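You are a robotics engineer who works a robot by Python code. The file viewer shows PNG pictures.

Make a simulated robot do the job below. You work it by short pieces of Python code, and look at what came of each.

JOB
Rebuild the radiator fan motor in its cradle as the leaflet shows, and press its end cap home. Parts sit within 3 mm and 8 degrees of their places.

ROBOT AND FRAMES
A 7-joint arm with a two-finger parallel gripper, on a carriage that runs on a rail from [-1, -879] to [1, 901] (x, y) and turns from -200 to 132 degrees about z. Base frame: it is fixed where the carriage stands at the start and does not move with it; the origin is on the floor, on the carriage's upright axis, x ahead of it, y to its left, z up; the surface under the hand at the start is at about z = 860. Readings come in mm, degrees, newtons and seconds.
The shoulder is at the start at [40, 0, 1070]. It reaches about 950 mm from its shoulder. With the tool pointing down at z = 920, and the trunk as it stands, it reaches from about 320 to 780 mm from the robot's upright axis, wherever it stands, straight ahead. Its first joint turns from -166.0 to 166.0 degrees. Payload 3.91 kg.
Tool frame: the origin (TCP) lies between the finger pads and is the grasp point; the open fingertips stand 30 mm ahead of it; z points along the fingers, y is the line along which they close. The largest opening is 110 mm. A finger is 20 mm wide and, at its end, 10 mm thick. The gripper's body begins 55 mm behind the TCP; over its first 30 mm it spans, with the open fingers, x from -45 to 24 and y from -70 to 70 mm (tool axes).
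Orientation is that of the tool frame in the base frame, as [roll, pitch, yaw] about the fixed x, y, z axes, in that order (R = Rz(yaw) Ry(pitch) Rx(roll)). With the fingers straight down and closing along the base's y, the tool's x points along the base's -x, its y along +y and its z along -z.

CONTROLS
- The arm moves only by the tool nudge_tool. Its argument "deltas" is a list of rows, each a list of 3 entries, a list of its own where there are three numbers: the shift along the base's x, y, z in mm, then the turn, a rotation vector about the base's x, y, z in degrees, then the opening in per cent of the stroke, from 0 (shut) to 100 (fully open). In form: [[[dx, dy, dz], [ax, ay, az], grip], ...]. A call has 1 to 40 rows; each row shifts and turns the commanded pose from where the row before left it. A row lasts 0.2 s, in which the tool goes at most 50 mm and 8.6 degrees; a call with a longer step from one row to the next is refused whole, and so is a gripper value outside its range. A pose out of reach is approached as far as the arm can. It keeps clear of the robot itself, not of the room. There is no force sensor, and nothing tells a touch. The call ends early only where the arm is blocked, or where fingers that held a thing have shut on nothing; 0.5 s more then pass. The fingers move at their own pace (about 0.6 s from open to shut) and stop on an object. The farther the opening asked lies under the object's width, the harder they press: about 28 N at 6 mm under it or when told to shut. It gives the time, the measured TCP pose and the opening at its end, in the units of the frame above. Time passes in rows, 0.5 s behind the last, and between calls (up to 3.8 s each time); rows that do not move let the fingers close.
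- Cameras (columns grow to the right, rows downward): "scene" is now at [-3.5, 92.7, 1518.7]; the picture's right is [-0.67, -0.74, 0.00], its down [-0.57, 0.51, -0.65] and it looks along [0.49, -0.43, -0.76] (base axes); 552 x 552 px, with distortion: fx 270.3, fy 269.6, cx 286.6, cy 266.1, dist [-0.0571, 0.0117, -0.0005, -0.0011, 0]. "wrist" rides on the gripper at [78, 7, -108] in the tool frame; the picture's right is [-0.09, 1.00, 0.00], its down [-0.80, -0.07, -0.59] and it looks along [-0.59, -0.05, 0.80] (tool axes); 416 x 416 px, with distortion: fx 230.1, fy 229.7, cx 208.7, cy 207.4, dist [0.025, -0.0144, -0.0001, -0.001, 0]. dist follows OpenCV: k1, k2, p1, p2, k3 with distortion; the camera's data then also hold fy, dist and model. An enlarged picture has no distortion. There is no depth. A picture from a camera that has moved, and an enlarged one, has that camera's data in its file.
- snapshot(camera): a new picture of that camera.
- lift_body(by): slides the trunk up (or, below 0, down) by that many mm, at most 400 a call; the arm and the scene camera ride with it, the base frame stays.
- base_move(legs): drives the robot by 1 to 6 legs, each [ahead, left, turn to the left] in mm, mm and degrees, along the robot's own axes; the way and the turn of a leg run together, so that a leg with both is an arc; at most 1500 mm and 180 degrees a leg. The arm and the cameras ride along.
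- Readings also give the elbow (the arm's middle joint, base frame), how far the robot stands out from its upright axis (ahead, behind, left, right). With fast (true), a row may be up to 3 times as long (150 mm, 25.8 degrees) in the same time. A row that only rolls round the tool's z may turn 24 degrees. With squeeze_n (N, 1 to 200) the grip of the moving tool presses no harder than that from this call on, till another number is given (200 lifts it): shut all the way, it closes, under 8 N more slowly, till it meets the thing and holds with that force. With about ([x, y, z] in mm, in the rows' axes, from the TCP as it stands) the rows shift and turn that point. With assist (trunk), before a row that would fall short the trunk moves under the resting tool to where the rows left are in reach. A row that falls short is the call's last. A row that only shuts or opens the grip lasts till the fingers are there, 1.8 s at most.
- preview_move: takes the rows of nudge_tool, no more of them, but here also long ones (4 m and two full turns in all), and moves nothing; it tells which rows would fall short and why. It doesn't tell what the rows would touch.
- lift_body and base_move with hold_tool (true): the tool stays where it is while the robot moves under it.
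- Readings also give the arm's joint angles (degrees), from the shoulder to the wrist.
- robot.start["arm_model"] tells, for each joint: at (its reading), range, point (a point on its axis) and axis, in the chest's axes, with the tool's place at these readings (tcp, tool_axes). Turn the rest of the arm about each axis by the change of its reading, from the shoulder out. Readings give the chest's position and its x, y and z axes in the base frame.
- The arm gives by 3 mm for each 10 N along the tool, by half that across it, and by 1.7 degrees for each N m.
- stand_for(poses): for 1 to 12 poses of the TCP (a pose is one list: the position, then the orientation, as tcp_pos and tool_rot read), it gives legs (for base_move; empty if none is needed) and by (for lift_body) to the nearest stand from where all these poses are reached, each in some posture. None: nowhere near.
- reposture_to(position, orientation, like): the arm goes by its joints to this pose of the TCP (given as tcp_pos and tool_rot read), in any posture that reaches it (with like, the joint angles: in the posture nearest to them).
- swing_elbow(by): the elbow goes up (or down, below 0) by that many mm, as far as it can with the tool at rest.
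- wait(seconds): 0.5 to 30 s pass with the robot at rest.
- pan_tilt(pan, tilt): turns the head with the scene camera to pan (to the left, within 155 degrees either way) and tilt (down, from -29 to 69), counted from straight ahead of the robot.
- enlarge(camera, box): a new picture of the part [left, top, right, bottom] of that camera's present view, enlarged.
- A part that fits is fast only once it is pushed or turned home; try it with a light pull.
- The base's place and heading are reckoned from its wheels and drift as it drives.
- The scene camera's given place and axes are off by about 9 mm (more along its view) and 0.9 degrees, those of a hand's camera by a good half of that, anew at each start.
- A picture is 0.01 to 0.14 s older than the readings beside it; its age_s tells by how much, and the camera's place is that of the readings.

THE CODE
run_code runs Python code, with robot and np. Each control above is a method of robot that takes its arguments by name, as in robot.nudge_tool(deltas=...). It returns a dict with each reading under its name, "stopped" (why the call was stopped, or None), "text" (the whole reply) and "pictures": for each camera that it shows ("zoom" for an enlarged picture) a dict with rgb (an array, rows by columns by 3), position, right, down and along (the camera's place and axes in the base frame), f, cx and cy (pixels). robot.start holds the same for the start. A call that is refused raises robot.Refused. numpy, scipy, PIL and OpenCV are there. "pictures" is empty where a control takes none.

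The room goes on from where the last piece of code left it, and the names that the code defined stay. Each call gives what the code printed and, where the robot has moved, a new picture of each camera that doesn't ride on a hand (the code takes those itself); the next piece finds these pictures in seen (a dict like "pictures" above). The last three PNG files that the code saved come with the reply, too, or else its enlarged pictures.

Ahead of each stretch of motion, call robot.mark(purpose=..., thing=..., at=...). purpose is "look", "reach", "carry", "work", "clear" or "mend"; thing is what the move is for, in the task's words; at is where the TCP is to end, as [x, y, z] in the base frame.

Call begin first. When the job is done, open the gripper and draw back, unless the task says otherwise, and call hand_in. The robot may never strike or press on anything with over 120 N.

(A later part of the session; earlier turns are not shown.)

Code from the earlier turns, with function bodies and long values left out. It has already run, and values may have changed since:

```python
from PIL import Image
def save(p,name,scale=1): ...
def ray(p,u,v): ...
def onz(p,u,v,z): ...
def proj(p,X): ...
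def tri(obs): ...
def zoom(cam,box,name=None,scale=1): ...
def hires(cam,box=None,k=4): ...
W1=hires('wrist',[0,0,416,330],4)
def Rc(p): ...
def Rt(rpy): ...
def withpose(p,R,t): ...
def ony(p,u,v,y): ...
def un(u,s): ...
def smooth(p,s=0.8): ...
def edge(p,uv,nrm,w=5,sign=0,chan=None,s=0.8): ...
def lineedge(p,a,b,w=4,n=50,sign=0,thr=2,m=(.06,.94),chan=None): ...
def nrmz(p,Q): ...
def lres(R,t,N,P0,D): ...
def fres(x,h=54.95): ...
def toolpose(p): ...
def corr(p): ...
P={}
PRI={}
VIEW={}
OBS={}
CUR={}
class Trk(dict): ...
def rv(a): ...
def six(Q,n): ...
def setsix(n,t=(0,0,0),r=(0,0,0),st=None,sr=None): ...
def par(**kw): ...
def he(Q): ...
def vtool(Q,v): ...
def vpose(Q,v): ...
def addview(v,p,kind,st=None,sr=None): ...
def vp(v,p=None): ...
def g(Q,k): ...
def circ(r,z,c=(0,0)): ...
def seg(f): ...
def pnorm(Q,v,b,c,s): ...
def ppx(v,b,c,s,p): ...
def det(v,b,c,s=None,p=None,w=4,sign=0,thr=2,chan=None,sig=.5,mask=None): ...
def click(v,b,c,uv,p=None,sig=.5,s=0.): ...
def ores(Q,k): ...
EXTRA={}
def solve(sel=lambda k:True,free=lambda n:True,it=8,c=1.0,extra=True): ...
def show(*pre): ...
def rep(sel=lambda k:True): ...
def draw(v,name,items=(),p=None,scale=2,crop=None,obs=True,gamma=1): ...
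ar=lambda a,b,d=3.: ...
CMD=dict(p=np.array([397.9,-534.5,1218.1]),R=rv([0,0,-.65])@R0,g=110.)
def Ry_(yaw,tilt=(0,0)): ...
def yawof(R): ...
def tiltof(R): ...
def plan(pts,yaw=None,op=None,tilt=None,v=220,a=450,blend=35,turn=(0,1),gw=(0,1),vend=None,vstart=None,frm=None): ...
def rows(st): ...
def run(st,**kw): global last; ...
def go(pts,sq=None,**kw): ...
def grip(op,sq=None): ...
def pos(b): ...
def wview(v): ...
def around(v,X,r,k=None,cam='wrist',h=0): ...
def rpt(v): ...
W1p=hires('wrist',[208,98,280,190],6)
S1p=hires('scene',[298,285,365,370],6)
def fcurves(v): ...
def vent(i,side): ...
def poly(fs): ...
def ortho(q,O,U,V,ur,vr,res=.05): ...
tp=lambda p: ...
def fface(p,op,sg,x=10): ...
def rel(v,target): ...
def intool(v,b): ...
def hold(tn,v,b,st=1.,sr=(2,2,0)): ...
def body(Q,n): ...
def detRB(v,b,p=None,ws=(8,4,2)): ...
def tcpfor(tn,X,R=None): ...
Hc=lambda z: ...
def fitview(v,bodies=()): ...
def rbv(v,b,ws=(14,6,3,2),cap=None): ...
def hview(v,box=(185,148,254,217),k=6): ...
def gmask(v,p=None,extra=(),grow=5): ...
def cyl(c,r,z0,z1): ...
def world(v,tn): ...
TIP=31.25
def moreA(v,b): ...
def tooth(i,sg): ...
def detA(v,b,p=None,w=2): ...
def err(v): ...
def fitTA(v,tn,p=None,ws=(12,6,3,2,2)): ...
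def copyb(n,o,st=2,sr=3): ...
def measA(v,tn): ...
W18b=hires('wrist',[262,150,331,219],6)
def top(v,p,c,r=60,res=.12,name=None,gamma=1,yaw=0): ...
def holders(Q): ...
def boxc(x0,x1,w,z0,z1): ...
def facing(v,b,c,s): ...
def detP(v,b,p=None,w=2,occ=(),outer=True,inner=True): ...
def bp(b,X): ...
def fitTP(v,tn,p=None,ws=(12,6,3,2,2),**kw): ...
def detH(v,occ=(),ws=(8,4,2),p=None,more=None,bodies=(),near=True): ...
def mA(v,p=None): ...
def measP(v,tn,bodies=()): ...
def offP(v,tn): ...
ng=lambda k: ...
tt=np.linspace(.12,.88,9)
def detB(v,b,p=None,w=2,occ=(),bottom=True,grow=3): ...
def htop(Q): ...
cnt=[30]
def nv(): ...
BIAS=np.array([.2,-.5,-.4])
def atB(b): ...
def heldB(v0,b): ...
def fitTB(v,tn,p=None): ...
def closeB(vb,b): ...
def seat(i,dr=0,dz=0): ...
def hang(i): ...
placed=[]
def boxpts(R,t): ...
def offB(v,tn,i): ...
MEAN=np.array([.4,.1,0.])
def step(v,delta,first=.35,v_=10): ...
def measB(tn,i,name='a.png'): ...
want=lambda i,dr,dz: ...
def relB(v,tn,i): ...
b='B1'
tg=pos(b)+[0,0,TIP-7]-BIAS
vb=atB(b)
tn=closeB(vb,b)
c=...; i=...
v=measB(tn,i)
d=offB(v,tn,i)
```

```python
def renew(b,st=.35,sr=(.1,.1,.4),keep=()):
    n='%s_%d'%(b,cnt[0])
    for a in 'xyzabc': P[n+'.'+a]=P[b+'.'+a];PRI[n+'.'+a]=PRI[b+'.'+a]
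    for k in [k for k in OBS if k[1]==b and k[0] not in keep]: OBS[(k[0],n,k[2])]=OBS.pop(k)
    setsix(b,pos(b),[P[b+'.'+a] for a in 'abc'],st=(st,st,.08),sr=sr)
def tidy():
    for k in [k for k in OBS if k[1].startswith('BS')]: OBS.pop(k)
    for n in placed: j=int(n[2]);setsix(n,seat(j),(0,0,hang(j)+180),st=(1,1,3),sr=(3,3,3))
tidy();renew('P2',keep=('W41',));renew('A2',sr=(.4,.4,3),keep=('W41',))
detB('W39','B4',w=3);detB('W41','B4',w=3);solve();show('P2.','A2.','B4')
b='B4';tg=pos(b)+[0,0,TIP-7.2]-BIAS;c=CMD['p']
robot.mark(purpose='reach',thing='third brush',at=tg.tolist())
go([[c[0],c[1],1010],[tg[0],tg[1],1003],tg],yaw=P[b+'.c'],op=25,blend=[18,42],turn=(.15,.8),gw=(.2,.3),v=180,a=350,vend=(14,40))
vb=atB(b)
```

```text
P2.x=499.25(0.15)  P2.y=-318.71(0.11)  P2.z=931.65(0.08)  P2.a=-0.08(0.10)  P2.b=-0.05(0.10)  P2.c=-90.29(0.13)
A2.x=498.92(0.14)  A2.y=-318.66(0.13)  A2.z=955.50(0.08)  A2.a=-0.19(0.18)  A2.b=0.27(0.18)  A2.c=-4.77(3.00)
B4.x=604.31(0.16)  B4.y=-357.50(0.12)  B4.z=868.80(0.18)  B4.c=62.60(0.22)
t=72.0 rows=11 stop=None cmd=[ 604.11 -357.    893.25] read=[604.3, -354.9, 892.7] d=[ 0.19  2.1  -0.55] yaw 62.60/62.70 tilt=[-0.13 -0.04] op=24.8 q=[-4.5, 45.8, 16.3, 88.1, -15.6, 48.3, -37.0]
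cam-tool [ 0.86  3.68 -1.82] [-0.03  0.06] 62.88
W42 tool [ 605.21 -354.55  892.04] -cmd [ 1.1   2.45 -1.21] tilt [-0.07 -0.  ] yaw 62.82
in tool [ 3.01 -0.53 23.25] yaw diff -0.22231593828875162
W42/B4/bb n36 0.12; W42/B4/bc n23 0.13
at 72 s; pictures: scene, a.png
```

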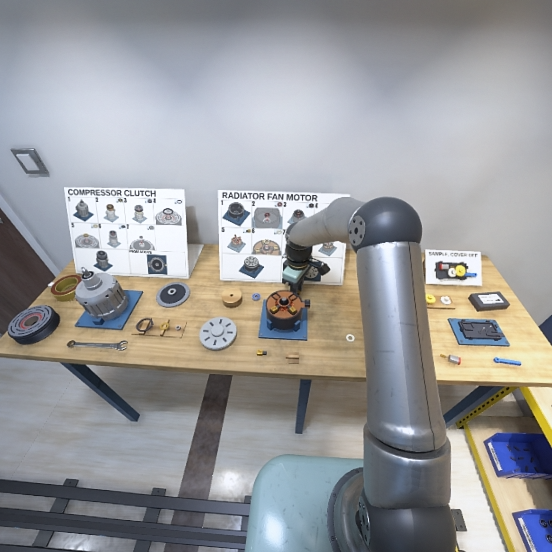

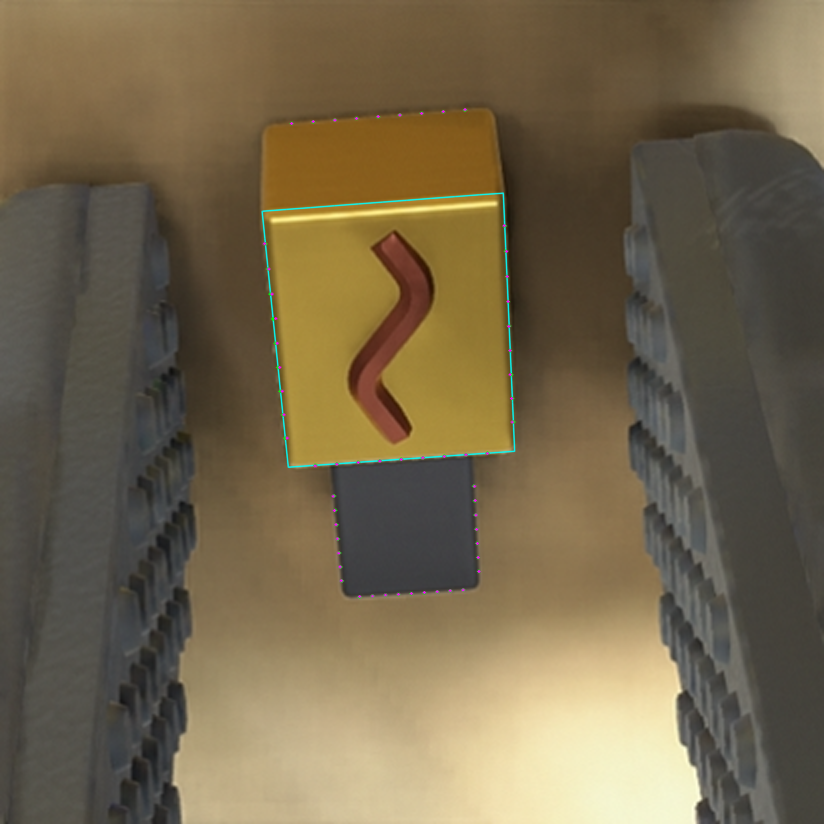

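```python
tn=closeB(vb,b)
if 11<last['opening']<14:
    i=0;yw=hang(i)+180;f_=lambda dr,dz:tcpfor(tn,seat(i,dr,dz),Ry_(yw))-MEAN;c=CMD['p']
    robot.mark(purpose='carry',thing='third brush',at=f_(0,3).tolist())
    r=go([[c[0],c[1],1003],f_(5,38),f_(1.5,8.3)],yaw=yw,turn=(.14,.85),blend=[45,14],v=140,a=240,vend=(14,30))
    v=measB(tn,i);solve();show('P2.',tn);d=offB(v,tn,i)
```

```text
t=73.0 rows=2 stop=None cmd=[ 604.11 -357.    894.05] read=[604.7, -353.9, 893.8] d=[ 0.59  3.1  -0.25] yaw 62.60/62.70 tilt=[-0.13 -0.04] op=11.6 q=[-4.4, 45.6, 16.3, 88.2, -15.6, 48.5, -37.0]
cam-tool [0.85 3.   0.87] [-0.16 -0.01] 62.84
TB4W43.x=2.72(0.08)  TB4W43.y=-0.03(0.04)  TB4W43.z=24.44(0.15)  TB4W43.a=0.03(0.19)  TB4W43.b=0.28(0.21)  TB4W43.c=-0.12(0.14)
W43/TB4W43/bb n18 0.09; W43/TB4W43/bc n23 0.13
t=76.5 rows=16 stop=None cmd=[ 523.28 -343.52  974.66] read=[524.4, -343.8, 975.2] d=[ 1.12 -0.28  0.54] yaw 134.71/134.70 tilt=[ 0.07 -0.21] op=11.6 q=[9.4, 33.1, 37.4, 102.9, -24.9, 52.3, -96.4]
cam-tool [ 1.22  0.91 -0.49] [-0.14 -0.2 ] 134.59
W44/G/hexNR n24 0.06; W44/G/hexFR n19 0.23; W44/G/hexFL n24 0.08; W44/H/rimo n57 0.14; W44/A2/comi n17 0.40; W44/P2/hold n18 0.36; W44/P2/htop n2 0.19; W44/H/rimn n6 0.51; W44/A2/shaft n82 0.32
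W44 tool [ 524.97 -344.23  975.22] -cmd [ 1.69 -0.71  0.56] tilt [-0.05 -0.21] yaw 134.68
P2.x=499.19(0.11)  P2.y=-318.68(0.09)  P2.z=931.63(0.06)  P2.a=-0.02(0.07)  P2.b=0.02(0.08)  P2.c=-90.17(0.08)
TB4W43.x=2.82(0.13)  TB4W43.y=-0.02(0.06)  TB4W43.z=24.39(0.19)  TB4W43.a=0.04(0.19)  TB4W43.b=0.21(0.23)  TB4W43.c=-0.11(0.15)
radial,tangential,up [2.99 0.31 8.91] yaw err -0.25
at 77 s; pictures: scene, b.png, a.png
```

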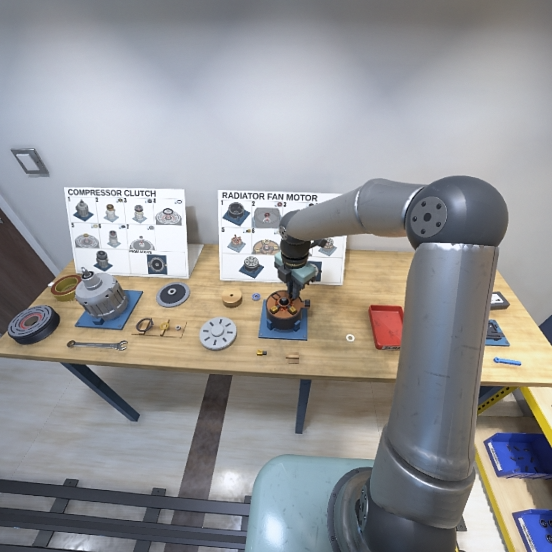

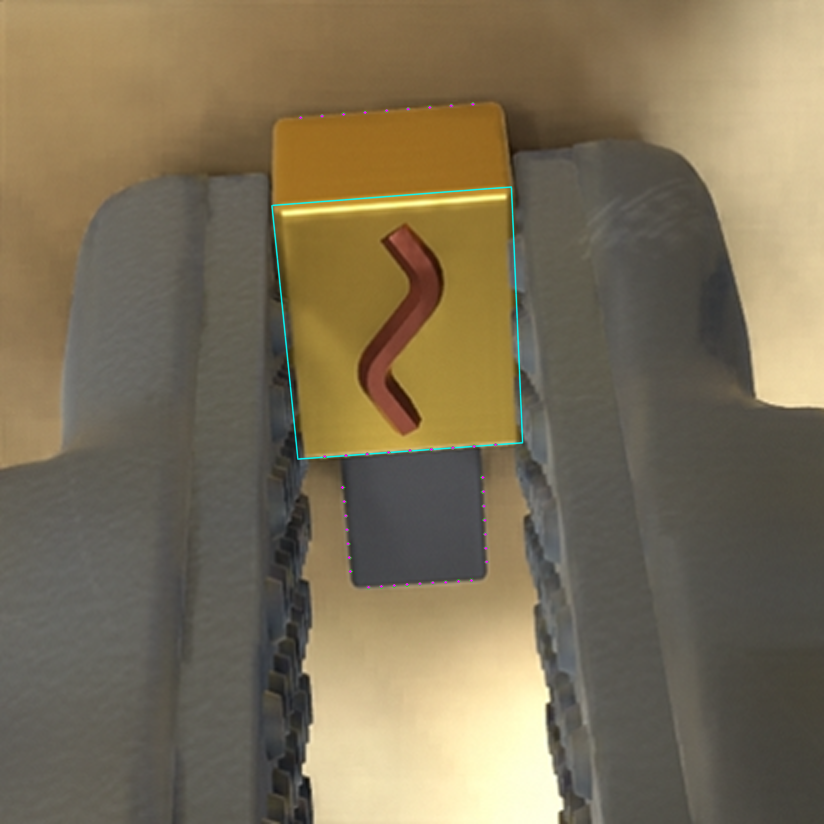

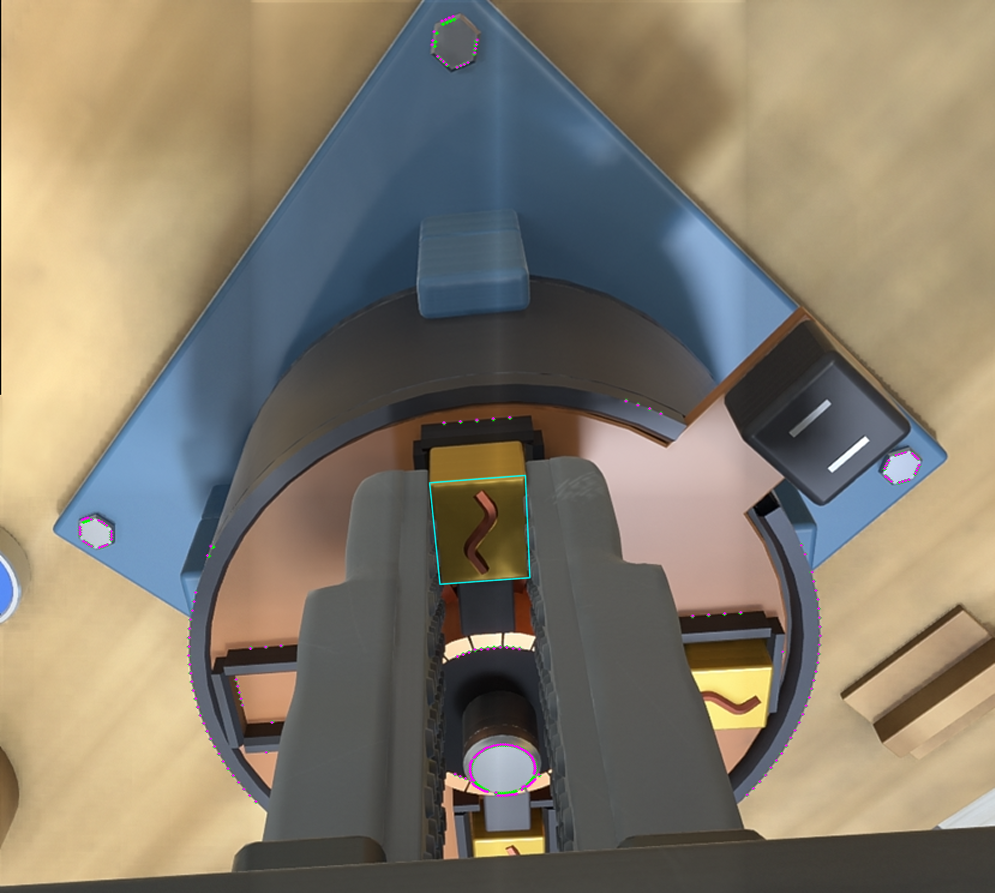

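```python
OBS.pop((v,'G','hexFR'),None);fitview(v);d=offB(v,tn,i)
step(v,want(i,.6,6.7)-d)
v=measB(tn,i);OBS.pop((v,'G','hexFR'),None);fitview(v);d=offB(v,tn,i)
if np.hypot(*d[:2])<2:
    step(v,want(i,.15,3.4)-d,first=.15,v_=8)
    v=measB(tn,i);OBS.pop((v,'G','hexFR'),None);fitview(v);d=offB(v,tn,i)
```

```text
radial,tangential,up [2.99 0.3  8.91] yaw err -0.26
t=77.5 rows=3 stop=None cmd=[ 521.81 -342.29  972.65] read=[522.7, -342.7, 972.2] d=[ 0.89 -0.41 -0.45] yaw 134.71/134.70 tilt=[-0.   -0.14] op=11.6 q=[9.1, 33.2, 37.3, 103.2, -25.0, 51.9, -96.0]
cam-tool [ 1.18  1.86 -0.65] [-0.08 -0.25] 134.51
W45/G/hexNR n24 0.08; W45/G/hexFR n17 0.13; W45/G/hexFL n24 0.12; W45/H/rimo n57 0.14; W45/A2/comi n16 0.35; W45/P2/hold n18 0.13; W45/P2/htop n2 0.07; W45/H/rimn n2 1.46; W45/A2/shaft n82 0.39
W45 tool [ 523.08 -342.28  972.59] -cmd [ 1.28  0.01 -0.06] tilt [-0.05 -0.19] yaw 134.66
radial,tangential,up [0.48 0.35 6.31] yaw err -0.28
t=78.1 rows=3 stop=None cmd=[ 521.63 -342.33  969.71] read=[522.3, -343.2, 970.6] d=[ 0.67 -0.87  0.89] yaw 134.71/134.70 tilt=[-0.07 -0.21] op=11.6 q=[9.1, 33.2, 37.2, 103.5, -25.1, 51.6, -95.8]
cam-tool [ 0.01  0.64 -0.39] [-0.14 -0.26] 134.58
W46/G/hexNR n24 0.07; W46/G/hexFR n14 0.10; W46/G/hexFL n24 0.06; W46/H/rimo n59 0.13; W46/A2/comi n16 0.57; W46/P2/hold n19 0.16; W46/P2/htop n2 0.05; W46/H/rimn n1 1.64; W46/A2/shaft n85 0.44
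W46 tool [ 522.16 -342.25  970.69] -cmd [0.53 0.09 0.98] tilt [-0.06 -0.18] yaw 134.66
radial,tangential,up [-0.2  -0.29  4.41] yaw err -0.28
at 78 s; pictures: scene, a.png
```

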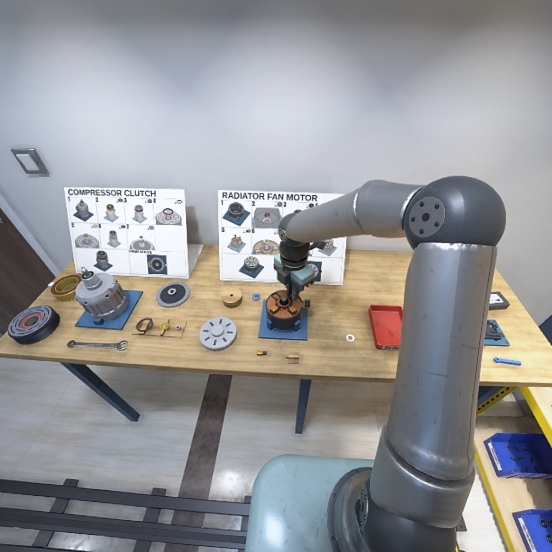

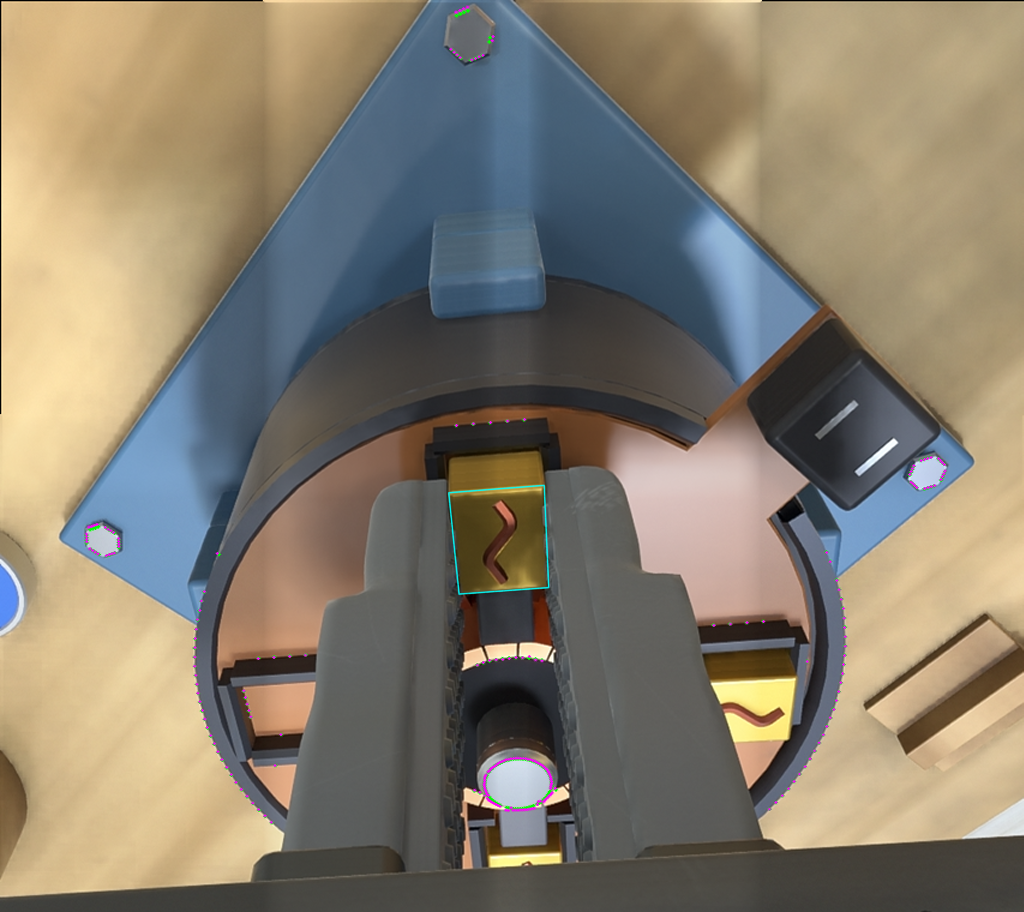

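```python
relB(v,tn,i)
```

```text
tip gap 2.35965461293074
t=78.8 rows=2 stop=None cmd=[ 521.63 -342.33  967.95] read=[522.1, -341.0, 969.2] d=[0.47 1.33 1.25] yaw 134.71/134.70 tilt=[-0.   -0.14] op=19.0 q=[8.9, 33.4, 37.1, 103.5, -25.3, 51.4, -95.6]
cam-tool [0.3  1.24 1.77] [-0.1 -0.3] 134.66
W47/G/hexNR n24 0.07; W47/G/hexFR n14 0.10; W47/G/hexFL n24 0.09; W47/H/rimo n49 0.14; W47/A2/comi n37 0.58; W47/P2/hold n13 0.10; W47/P2/htop n1 0.02; W47/H/rimn n1 1.62; W47/A2/shaft n86 0.29
W47 tool [ 522.12 -341.39  968.79] -cmd [0.49 0.94 0.84] tilt [-0.06 -0.19] yaw 134.66
seat offset [-0.62 -0.04  0.22] 0.22203645548063378
at 79 s; pictures: scene, a.png, b.png
```

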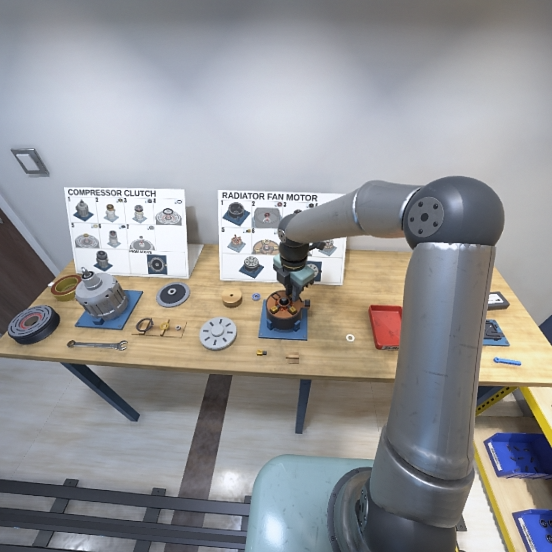

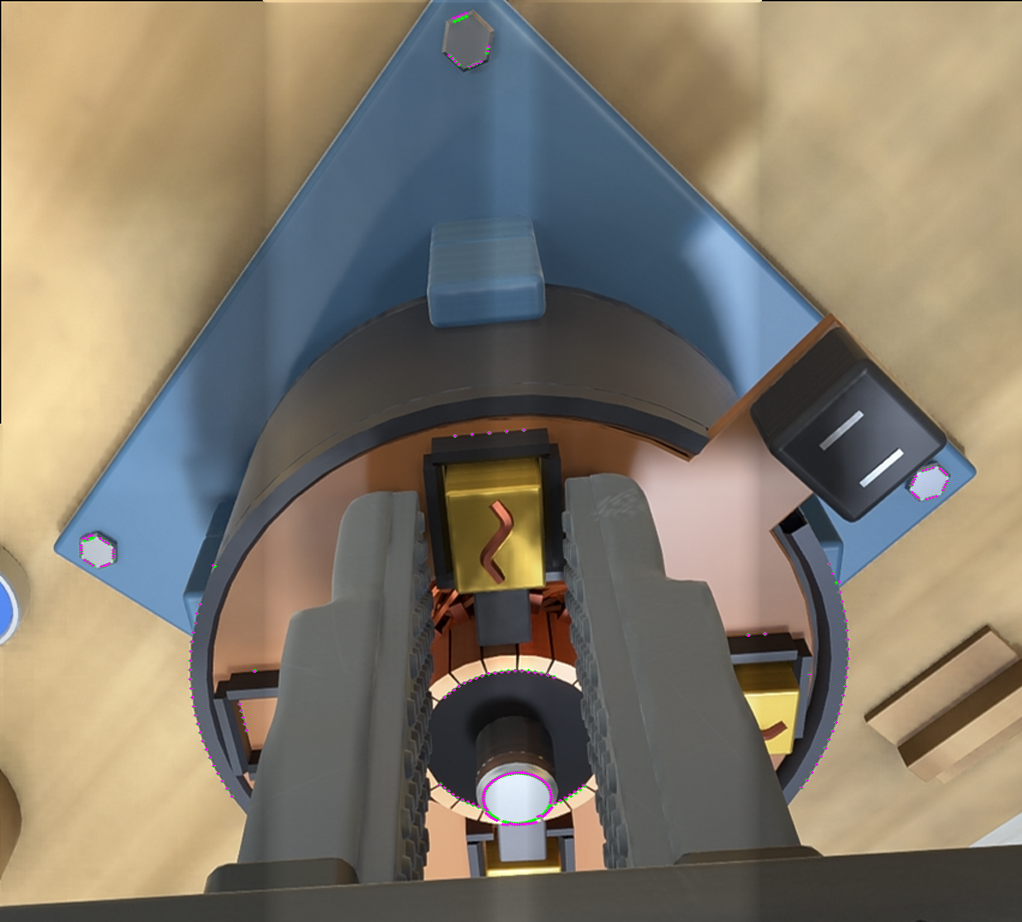

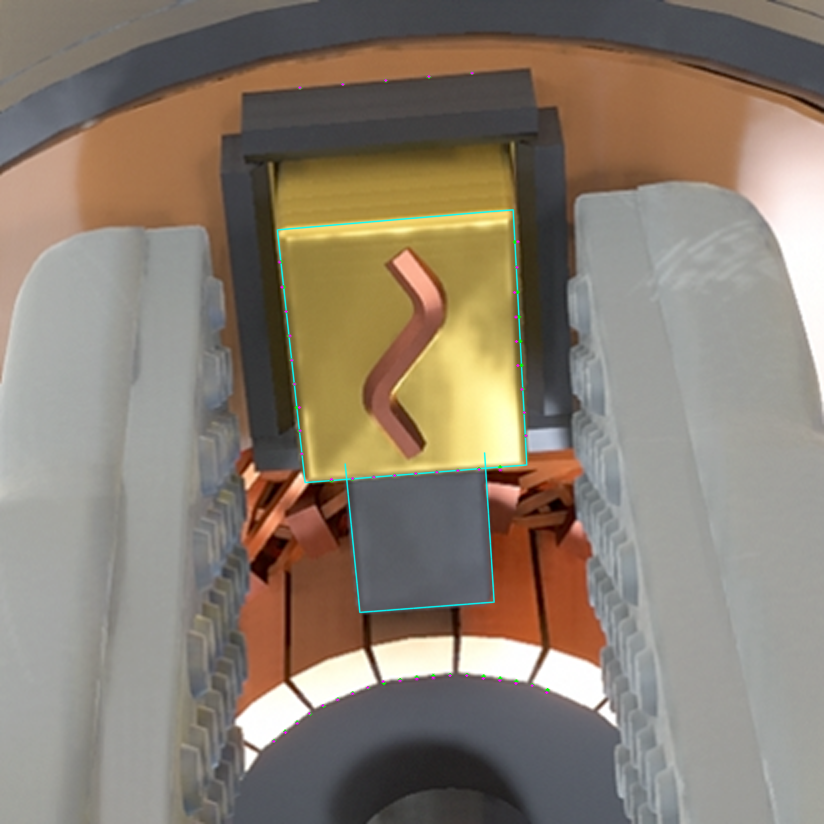

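```python
OBS.pop(('W47','G','hexFR'),None);tidy();renew('P2',keep=('W47',));renew('A2',sr=(.4,.4,3),keep=('W47',))
b='B3';tg=pos(b)+[0,0,TIP-7.1]-[.3,.3,-.6];c=CMD['p']
robot.mark(purpose='reach',thing='fourth brush',at=tg.tolist())
go([[c[0],c[1],1012],[tg[0],tg[1],1000],tg],yaw=P[b+'.c']+180,op=25,blend=[18,48],turn=(.15,.8),gw=(.2,.3),v=180,a=350,vend=(14,40))
vb=atB(b)
```

```text
t=81.8 rows=13 stop=None cmd=[ 380.82 -260.28  893.62] read=[382.2, -261.7, 894.3] d=[ 1.38 -1.42  0.68] yaw 89.06/89.20 tilt=[-0.3 -0.1] op=24.8 q=[-14.0, 29.6, 25.9, 122.9, -24.2, 32.4, -32.2]
cam-tool [ 2.9   0.36 -0.94] [-0.32 -0.1 ] 89.17
W48 tool [ 382.6  -260.93  893.34] -cmd [ 1.78 -0.65 -0.28] tilt [-0.31 -0.11] yaw 89.31
in tool [-1.06  1.54 24.46] yaw diff -180.2555347100695
W48/B3/bb n27 0.22; W48/B3/bc n11 0.46
at 82 s; pictures: scene, a.png
```

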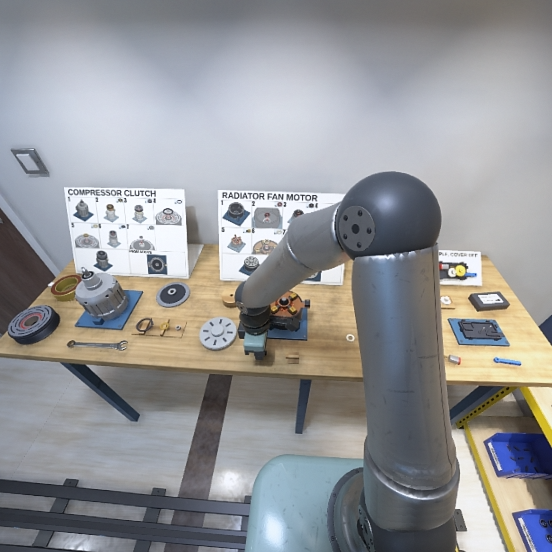

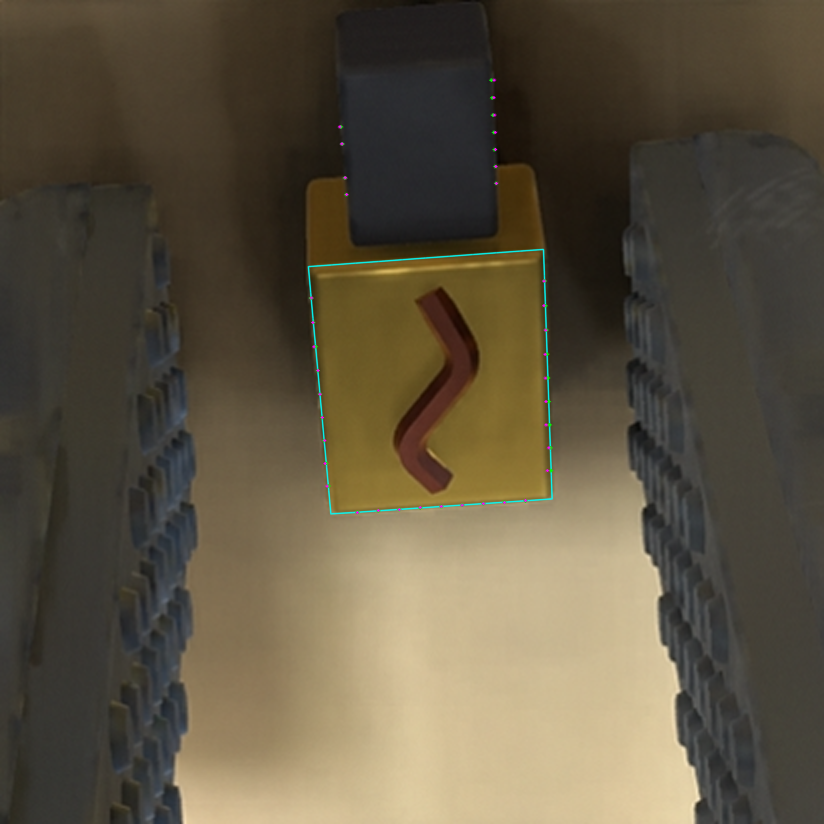

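```python
tn=closeB(vb,b)
if 11<last['opening']<14:
    i=1;yw=hang(i);f_=lambda dr,dz:tcpfor(tn,seat(i,dr,dz),Ry_(yw))-MEAN;c=CMD['p']
    robot.mark(purpose='carry',thing='fourth brush',at=f_(0,3).tolist())
    r=go([[c[0],c[1],1000],f_(5,40),f_(1.8,8.3)],yaw=yw,turn=(.14,.8),blend=[55,16],v=140,a=240,vend=(14,30))
    v=measB(tn,i);solve();show('P2.',tn);d=offB(v,tn,i)
```

```text
t=82.9 rows=2 stop=None cmd=[ 380.82 -260.28  893.62] read=[382.3, -261.8, 894.3] d=[ 1.48 -1.52  0.68] yaw 89.06/89.20 tilt=[-0.3 -0.1] op=11.9 q=[-14.0, 29.6, 25.9, 122.9, -24.2, 32.4, -32.1]
cam-tool [ 2.94  0.36 -0.94] [-0.32 -0.11] 89.15
TB3W49.x=-1.59(0.20)  TB3W49.y=0.09(0.04)  TB3W49.z=23.93(0.29)  TB3W49.a=0.02(0.19)  TB3W49.b=-0.01(0.49)  TB3W49.c=179.83(0.16)
W49/TB3W49/bb n9 0.09; W49/TB3W49/bc n11 0.17
t=86.0 rows=14 stop=None cmd=[ 524.55 -293.31  974.11] read=[525.4, -293.6, 973.8] d=[ 0.85 -0.29 -0.31] yaw 44.83/44.90 tilt=[-0.   -0.28] op=11.9 q=[-10.0, 31.7, 18.6, 98.9, -12.6, 51.3, -11.7]
cam-tool [ 1.23 -0.63  0.79] [-0.1  -0.19] 44.87
W50/G/hexNL n24 0.04; W50/G/hexFR n24 0.08; W50/H/rimo n118 0.17; W50/A2/comi n90 0.37; W50/P2/hold n10 0.51; W50/A2/shaft n59 0.17
W50 tool [ 525.39 -294.23  973.95] -cmd [ 0.85 -0.92 -0.16] tilt [-0.06 -0.13] yaw 44.92
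P2.x=499.10(0.10)  P2.y=-318.67(0.10)  P2.z=931.63(0.07)  P2.a=0.01(0.09)  P2.b=0.00(0.09)  P2.c=-90.18(0.05)
TB3W49.x=-1.56(0.21)  TB3W49.y=0.08(0.05)  TB3W49.z=24.00(0.30)  TB3W49.a=0.02(0.19)  TB3W49.b=-0.03(0.49)  TB3W49.c=179.84(0.16)
radial,tangential,up [ 1.53 -1.13  8.03] yaw err -0.08
at 86 s; pictures: scene, b.png, a.png
```

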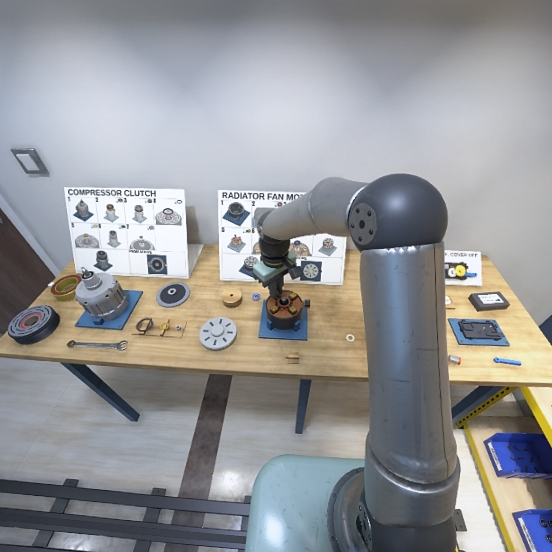

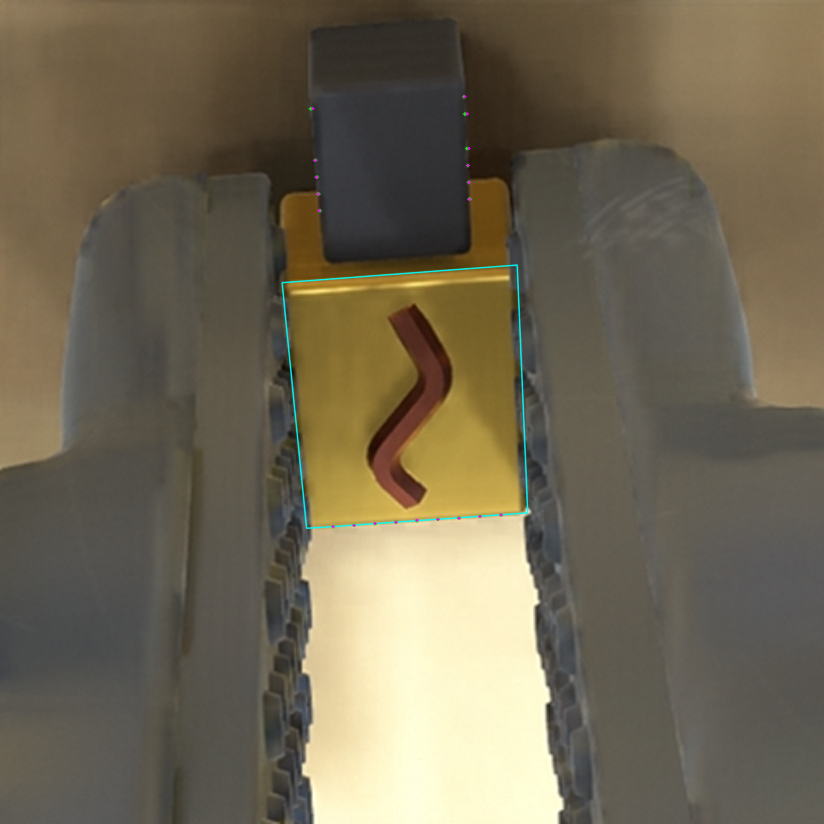

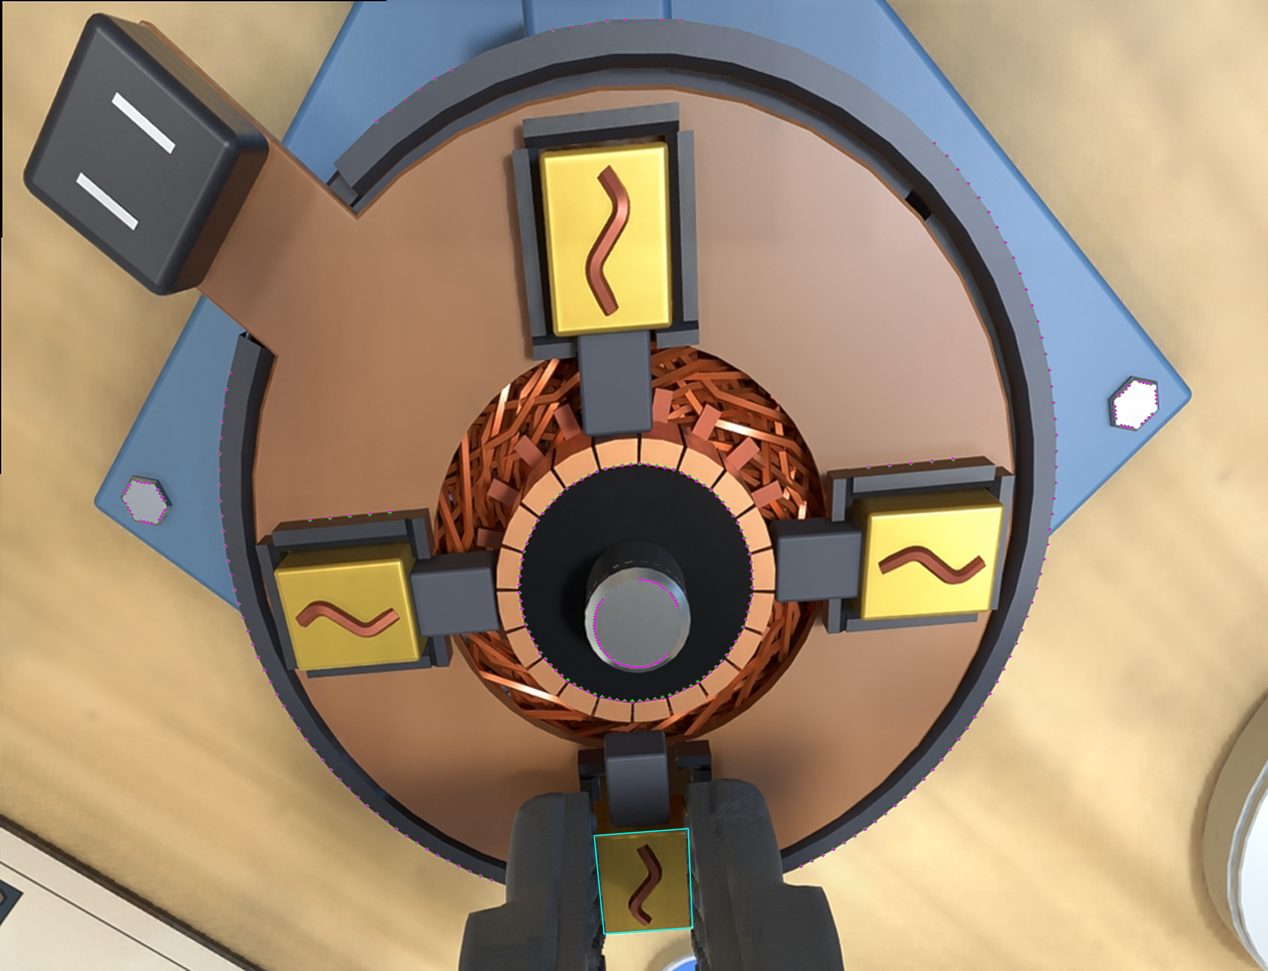

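```python
PRI[tn+'.z']=(intool(vb,b)[2],.15);PRI[tn+'.x']=(-1.5,2);fitview(v);solve(sel=lambda k:k[1]==tn,free=lambda n:n.startswith(tn+'.'),extra=False);show(tn);d=offB(v,tn,i)
step(v,want(i,.5,6.6)-d)
v=measB(tn,i);d=offB(v,tn,i)
if np.hypot(*d[:2])<2:
    step(v,want(i,.15,3.5)-d,first=.15,v_=8)
    v=measB(tn,i);d=offB(v,tn,i)
    if np.hypot(*d[:2])<.65 and d[2]<4.8: relB(v,tn,i)
```

```text
TB3W49.x=-1.94(0.11)  TB3W49.y=0.08(0.04)  TB3W49.z=24.55(0.15)  TB3W49.a=0.02(0.19)  TB3W49.b=0.09(0.49)  TB3W49.c=179.83(0.16)
radial,tangential,up [ 1.91 -1.13  7.49] yaw err -0.08
t=86.7 rows=2 stop=None cmd=[ 522.87 -293.73  973.18] read=[522.9, -294.2, 974.5] d=[ 0.03 -0.47  1.32] yaw 44.83/44.90 tilt=[ 0.07 -0.35] op=11.9 q=[-10.0, 31.5, 18.6, 99.4, -12.5, 51.0, -11.6]
cam-tool [1.46 0.   0.1 ] [-0.12 -0.18] 44.9
W51/G/hexNL n24 0.06; W51/G/hexFR n24 0.09; W51/H/rimo n115 0.17; W51/A2/comi n90 0.25; W51/P2/hold n10 0.09; W51/A2/shaft n61 0.20
W51 tool [ 523.47 -294.37  973.86] -cmd [ 0.6  -0.64  0.67] tilt [-0.02 -0.2 ] yaw 44.92
radial,tangential,up [0.4  0.07 7.4 ] yaw err -0.07
t=87.8 rows=3 stop=None cmd=[ 522.83 -294.28  969.58] read=[523.6, -293.9, 970.3] d=[0.77 0.38 0.72] yaw 44.83/44.90 tilt=[-0.   -0.28] op=11.9 q=[-10.1, 31.9, 18.5, 99.3, -12.7, 50.7, -11.6]
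cam-tool [ 3.12  0.58 -0.61] [-0.02 -0.17] 44.75
W52/G/hexNL n24 0.05; W52/G/hexFR n24 0.07; W52/H/rimo n120 0.20; W52/A2/comi n90 0.24; W52/P2/hold n10 0.73; W52/A2/shaft n67 0.38
W52 tool [ 524.35 -294.29  970.21] -cmd [ 1.52 -0.01  0.64] tilt [-0.01 -0.18] yaw 44.92
radial,tangential,up [ 1.08 -0.47  3.75] yaw err -0.07
at 88 s; pictures: scene, a.png
```

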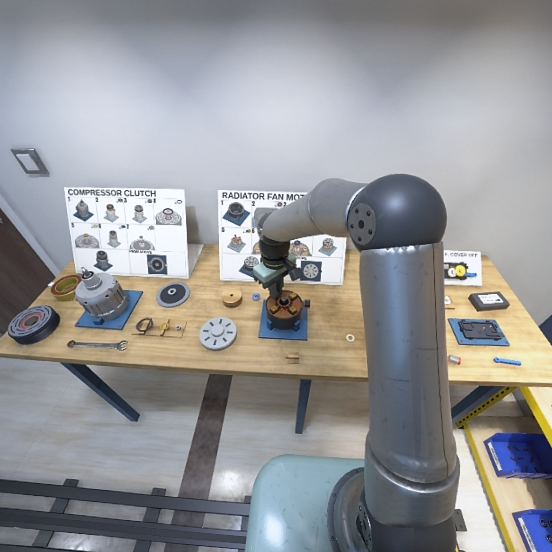

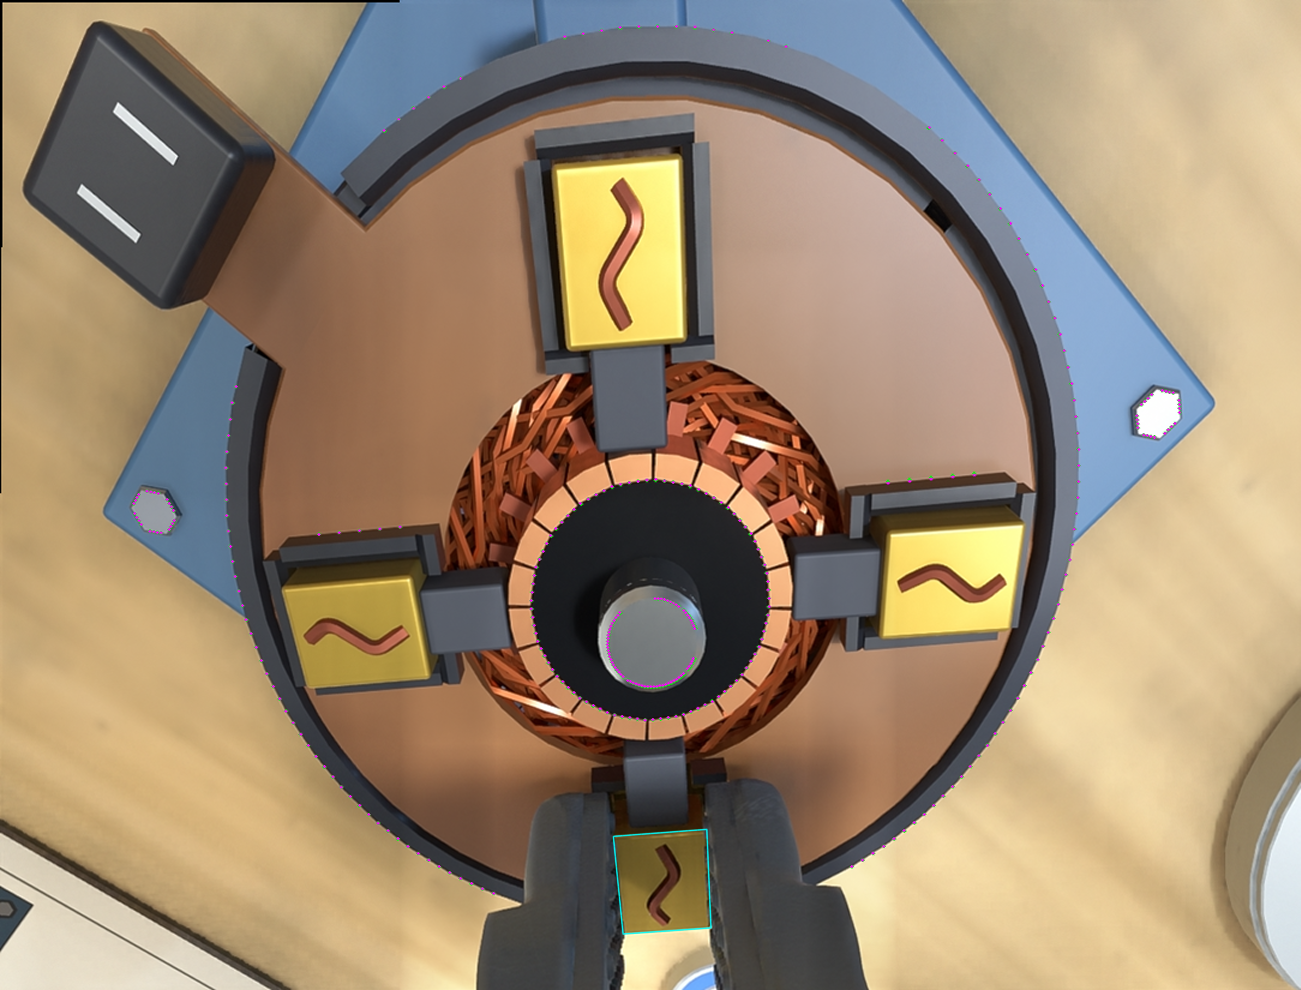

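```python
n='BS1';setsix(n,seat(i),(0,0,hang(i)+180),st=(1,1,3),sr=(3,3,3));placed.append(n)
q=CMD['p']+[-.6,-.25,-.9];run([dict(CMD,p=q)])
robot.mark(purpose='clear',thing='fourth brush',at=(CMD['p']+[0,0,35]).tolist())
grip(19)
renew('P2',keep=('W52',));renew('A2',sr=(.4,.4,3),keep=('W52',))
v=measB(None,i);pp=hires('wrist',(185,148,254,217),6)
for w in(10,5,2):
    m=gmask(v,pp,grow=1);s=np.array([j+t for j in range(4) for t in tt]);f=facing(v,n,'bb',s)
    det(v,n,'bb',s[f<0],p=pp,w=w,chan=(.7,.3,-1),sign=-1,thr=3,mask=m)
    solve(sel=lambda k:k[:2]==(v,n),free=lambda a:a in(n+'.x',n+'.y',n+'.z',n+'.c'),extra=False)
print('seat offset',rv([0,0,hang(i)]).T@(pos(n)-seat(i)),P[n+'.c']-hang(i)-180)
draw(v,'b.png',[(n,'bb',np.linspace(0,3.999,41)),(n,'bc',np.linspace(0,2.999,31))],p=pp,gamma=.8)
tidy()
# washer and blue bearing from the pictures already taken
X=onz(vp('W1',W1),902,453,860.5);setsix('S',X,sr=0);par(s_R=11.3,s_r=6.3,s_t=(1.5,1))
CUR.update(sR=circ('s_R',0),sr=circ('s_r',0),sRb=circ('s_R',ng('s_t')),srb=circ('s_r',ng('s_t')))
def detS(v,b,p=None,w=2,m=None):
    det(v,b,'sR',p=p,w=w,sign=-1,chan=(0,0,1),thr=4,mask=m);det(v,b,'sr',p=p,w=w,sign=1,chan=(0,0,1),thr=4,mask=m)
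X=onz(vp('W18',VIEW['W18']['raw']),*un((595,370),2),866);setsix('L',X,sr=0);par(l_1=12,l_2=7.7,l_o=14,l_i=6.4,l_h=(7.5,.5))
CUR.update(l1=circ('l_1',0),l2=circ('l_2',0),lo=circ('l_o',0),lb=circ('l_o',ng('l_h')),li=circ('l_i',0))
def detL(v,b,p=None,w=2,m=None):
    det(v,b,'l1',p=p,w=w,sign=-1,chan=(-1,0,1),thr=4,mask=m);det(v,b,'l2',p=p,w=w,sign=1,chan=(-1,0,1),thr=4,mask=m)
for w in(4,3,2):
    detS('W1','S',W1p,w);detS('S1','S',S1p,min(w,3))
    for v_,p_ in(('W18',W18b),('W20',None),('W21',None)): detL(v_,'L',p_,w)
    solve(sel=lambda k:k[1] in('S','L'),free=lambda a:a[:2] in('S.','s_','L.','l_'),extra=False)
EXTRA['sz']=lambda Q:np.array([(Q['S.z']-Q['s_t']-Q['zt'])/.1,(Q['L.z']-Q['l_h']-Q['zt'])/.1])
solve();show('S.','s_','L.','l_','zt','P2.','A2.','H.');rep(lambda k:k[1] in('S','L'))
im=np.hstack([top('W1',W1p,pos('S'),18,.06),top('S1',S1p,pos('S'),18,.06)]);Image.fromarray(im).save('c.png')
```

```text
t=88.2 rows=1 stop=None cmd=[ 522.23 -294.53  968.68] read=[524.2, -294.3, 969.3] d=[1.97 0.23 0.62] yaw 44.83/44.90 tilt=[ 0.07 -0.35] op=11.9 q=[-10.1, 31.9, 18.5, 99.6, -12.7, 50.4, -11.5]
t=88.8 rows=1 stop=None cmd=[ 522.23 -294.53  968.68] read=[524.3, -294.3, 969.3] d=[2.07 0.23 0.62] yaw 44.83/44.90 tilt=[ 0.07 -0.35] op=18.7 q=[-10.1, 31.9, 18.5, 99.6, -12.7, 50.4, -11.5]
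cam-tool [ 1.56  0.86 -0.28] [-0.02 -0.2 ] 44.87
W53/G/hexNL n24 0.08; W53/G/hexFR n24 0.06; W53/H/rimo n114 0.16; W53/A2/comi n90 0.27; W53/P2/hold n10 0.84; W53/A2/shaft n72 0.28
W53 tool [ 523.53 -294.39  969.02] -cmd [1.3  0.14 0.35] tilt [-0.01 -0.21] yaw 44.93
seat offset [ 0.54 -0.12 -0.25] -0.20082792794090665
S.x=442.61(0.16)  S.y=-512.02(0.13)  S.z=860.89(0.21)
s_R=12.03(0.03)  s_r=6.29(0.03)  s_t=2.28(0.22)
L.x=578.11(0.33)  L.y=-224.15(0.21)  L.z=866.09(0.45)
l_1=11.95(0.03)  l_2=7.78(0.02)  l_o=14.00(0.00)  l_i=6.40(0.00)  l_h=7.49(0.43)
zt=858.60(0.11)
P2.x=499.20(0.25)  P2.y=-318.57(0.26)  P2.z=931.63(0.08)  P2.a=0.02(0.10)  P2.b=0.00(0.10)  P2.c=-90.34(0.05)
A2.x=498.80(0.09)  A2.y=-318.51(0.08)  A2.z=955.48(0.07)  A2.a=-0.10(0.13)  A2.b=-0.00(0.12)  A2.c=-2.62(2.65)
H.x=498.11(0.08)  H.y=-318.98(0.07)  H.c=-0.04(0.06)
W1/S/sR n90 0.10; W1/S/sr n90 0.08; S1/S/sR n90 0.12; S1/S/sr n90 0.09; W18/L/l1 n90 0.08; W18/L/l2 n90 0.09; W20/L/l1 n90 0.07; W20/L/l2 n90 0.08; W21/L/l1 n90 0.10; W21/L/l2 n90 0.10
at 89 s; pictures: scene, a.png, b.png, c.png
```

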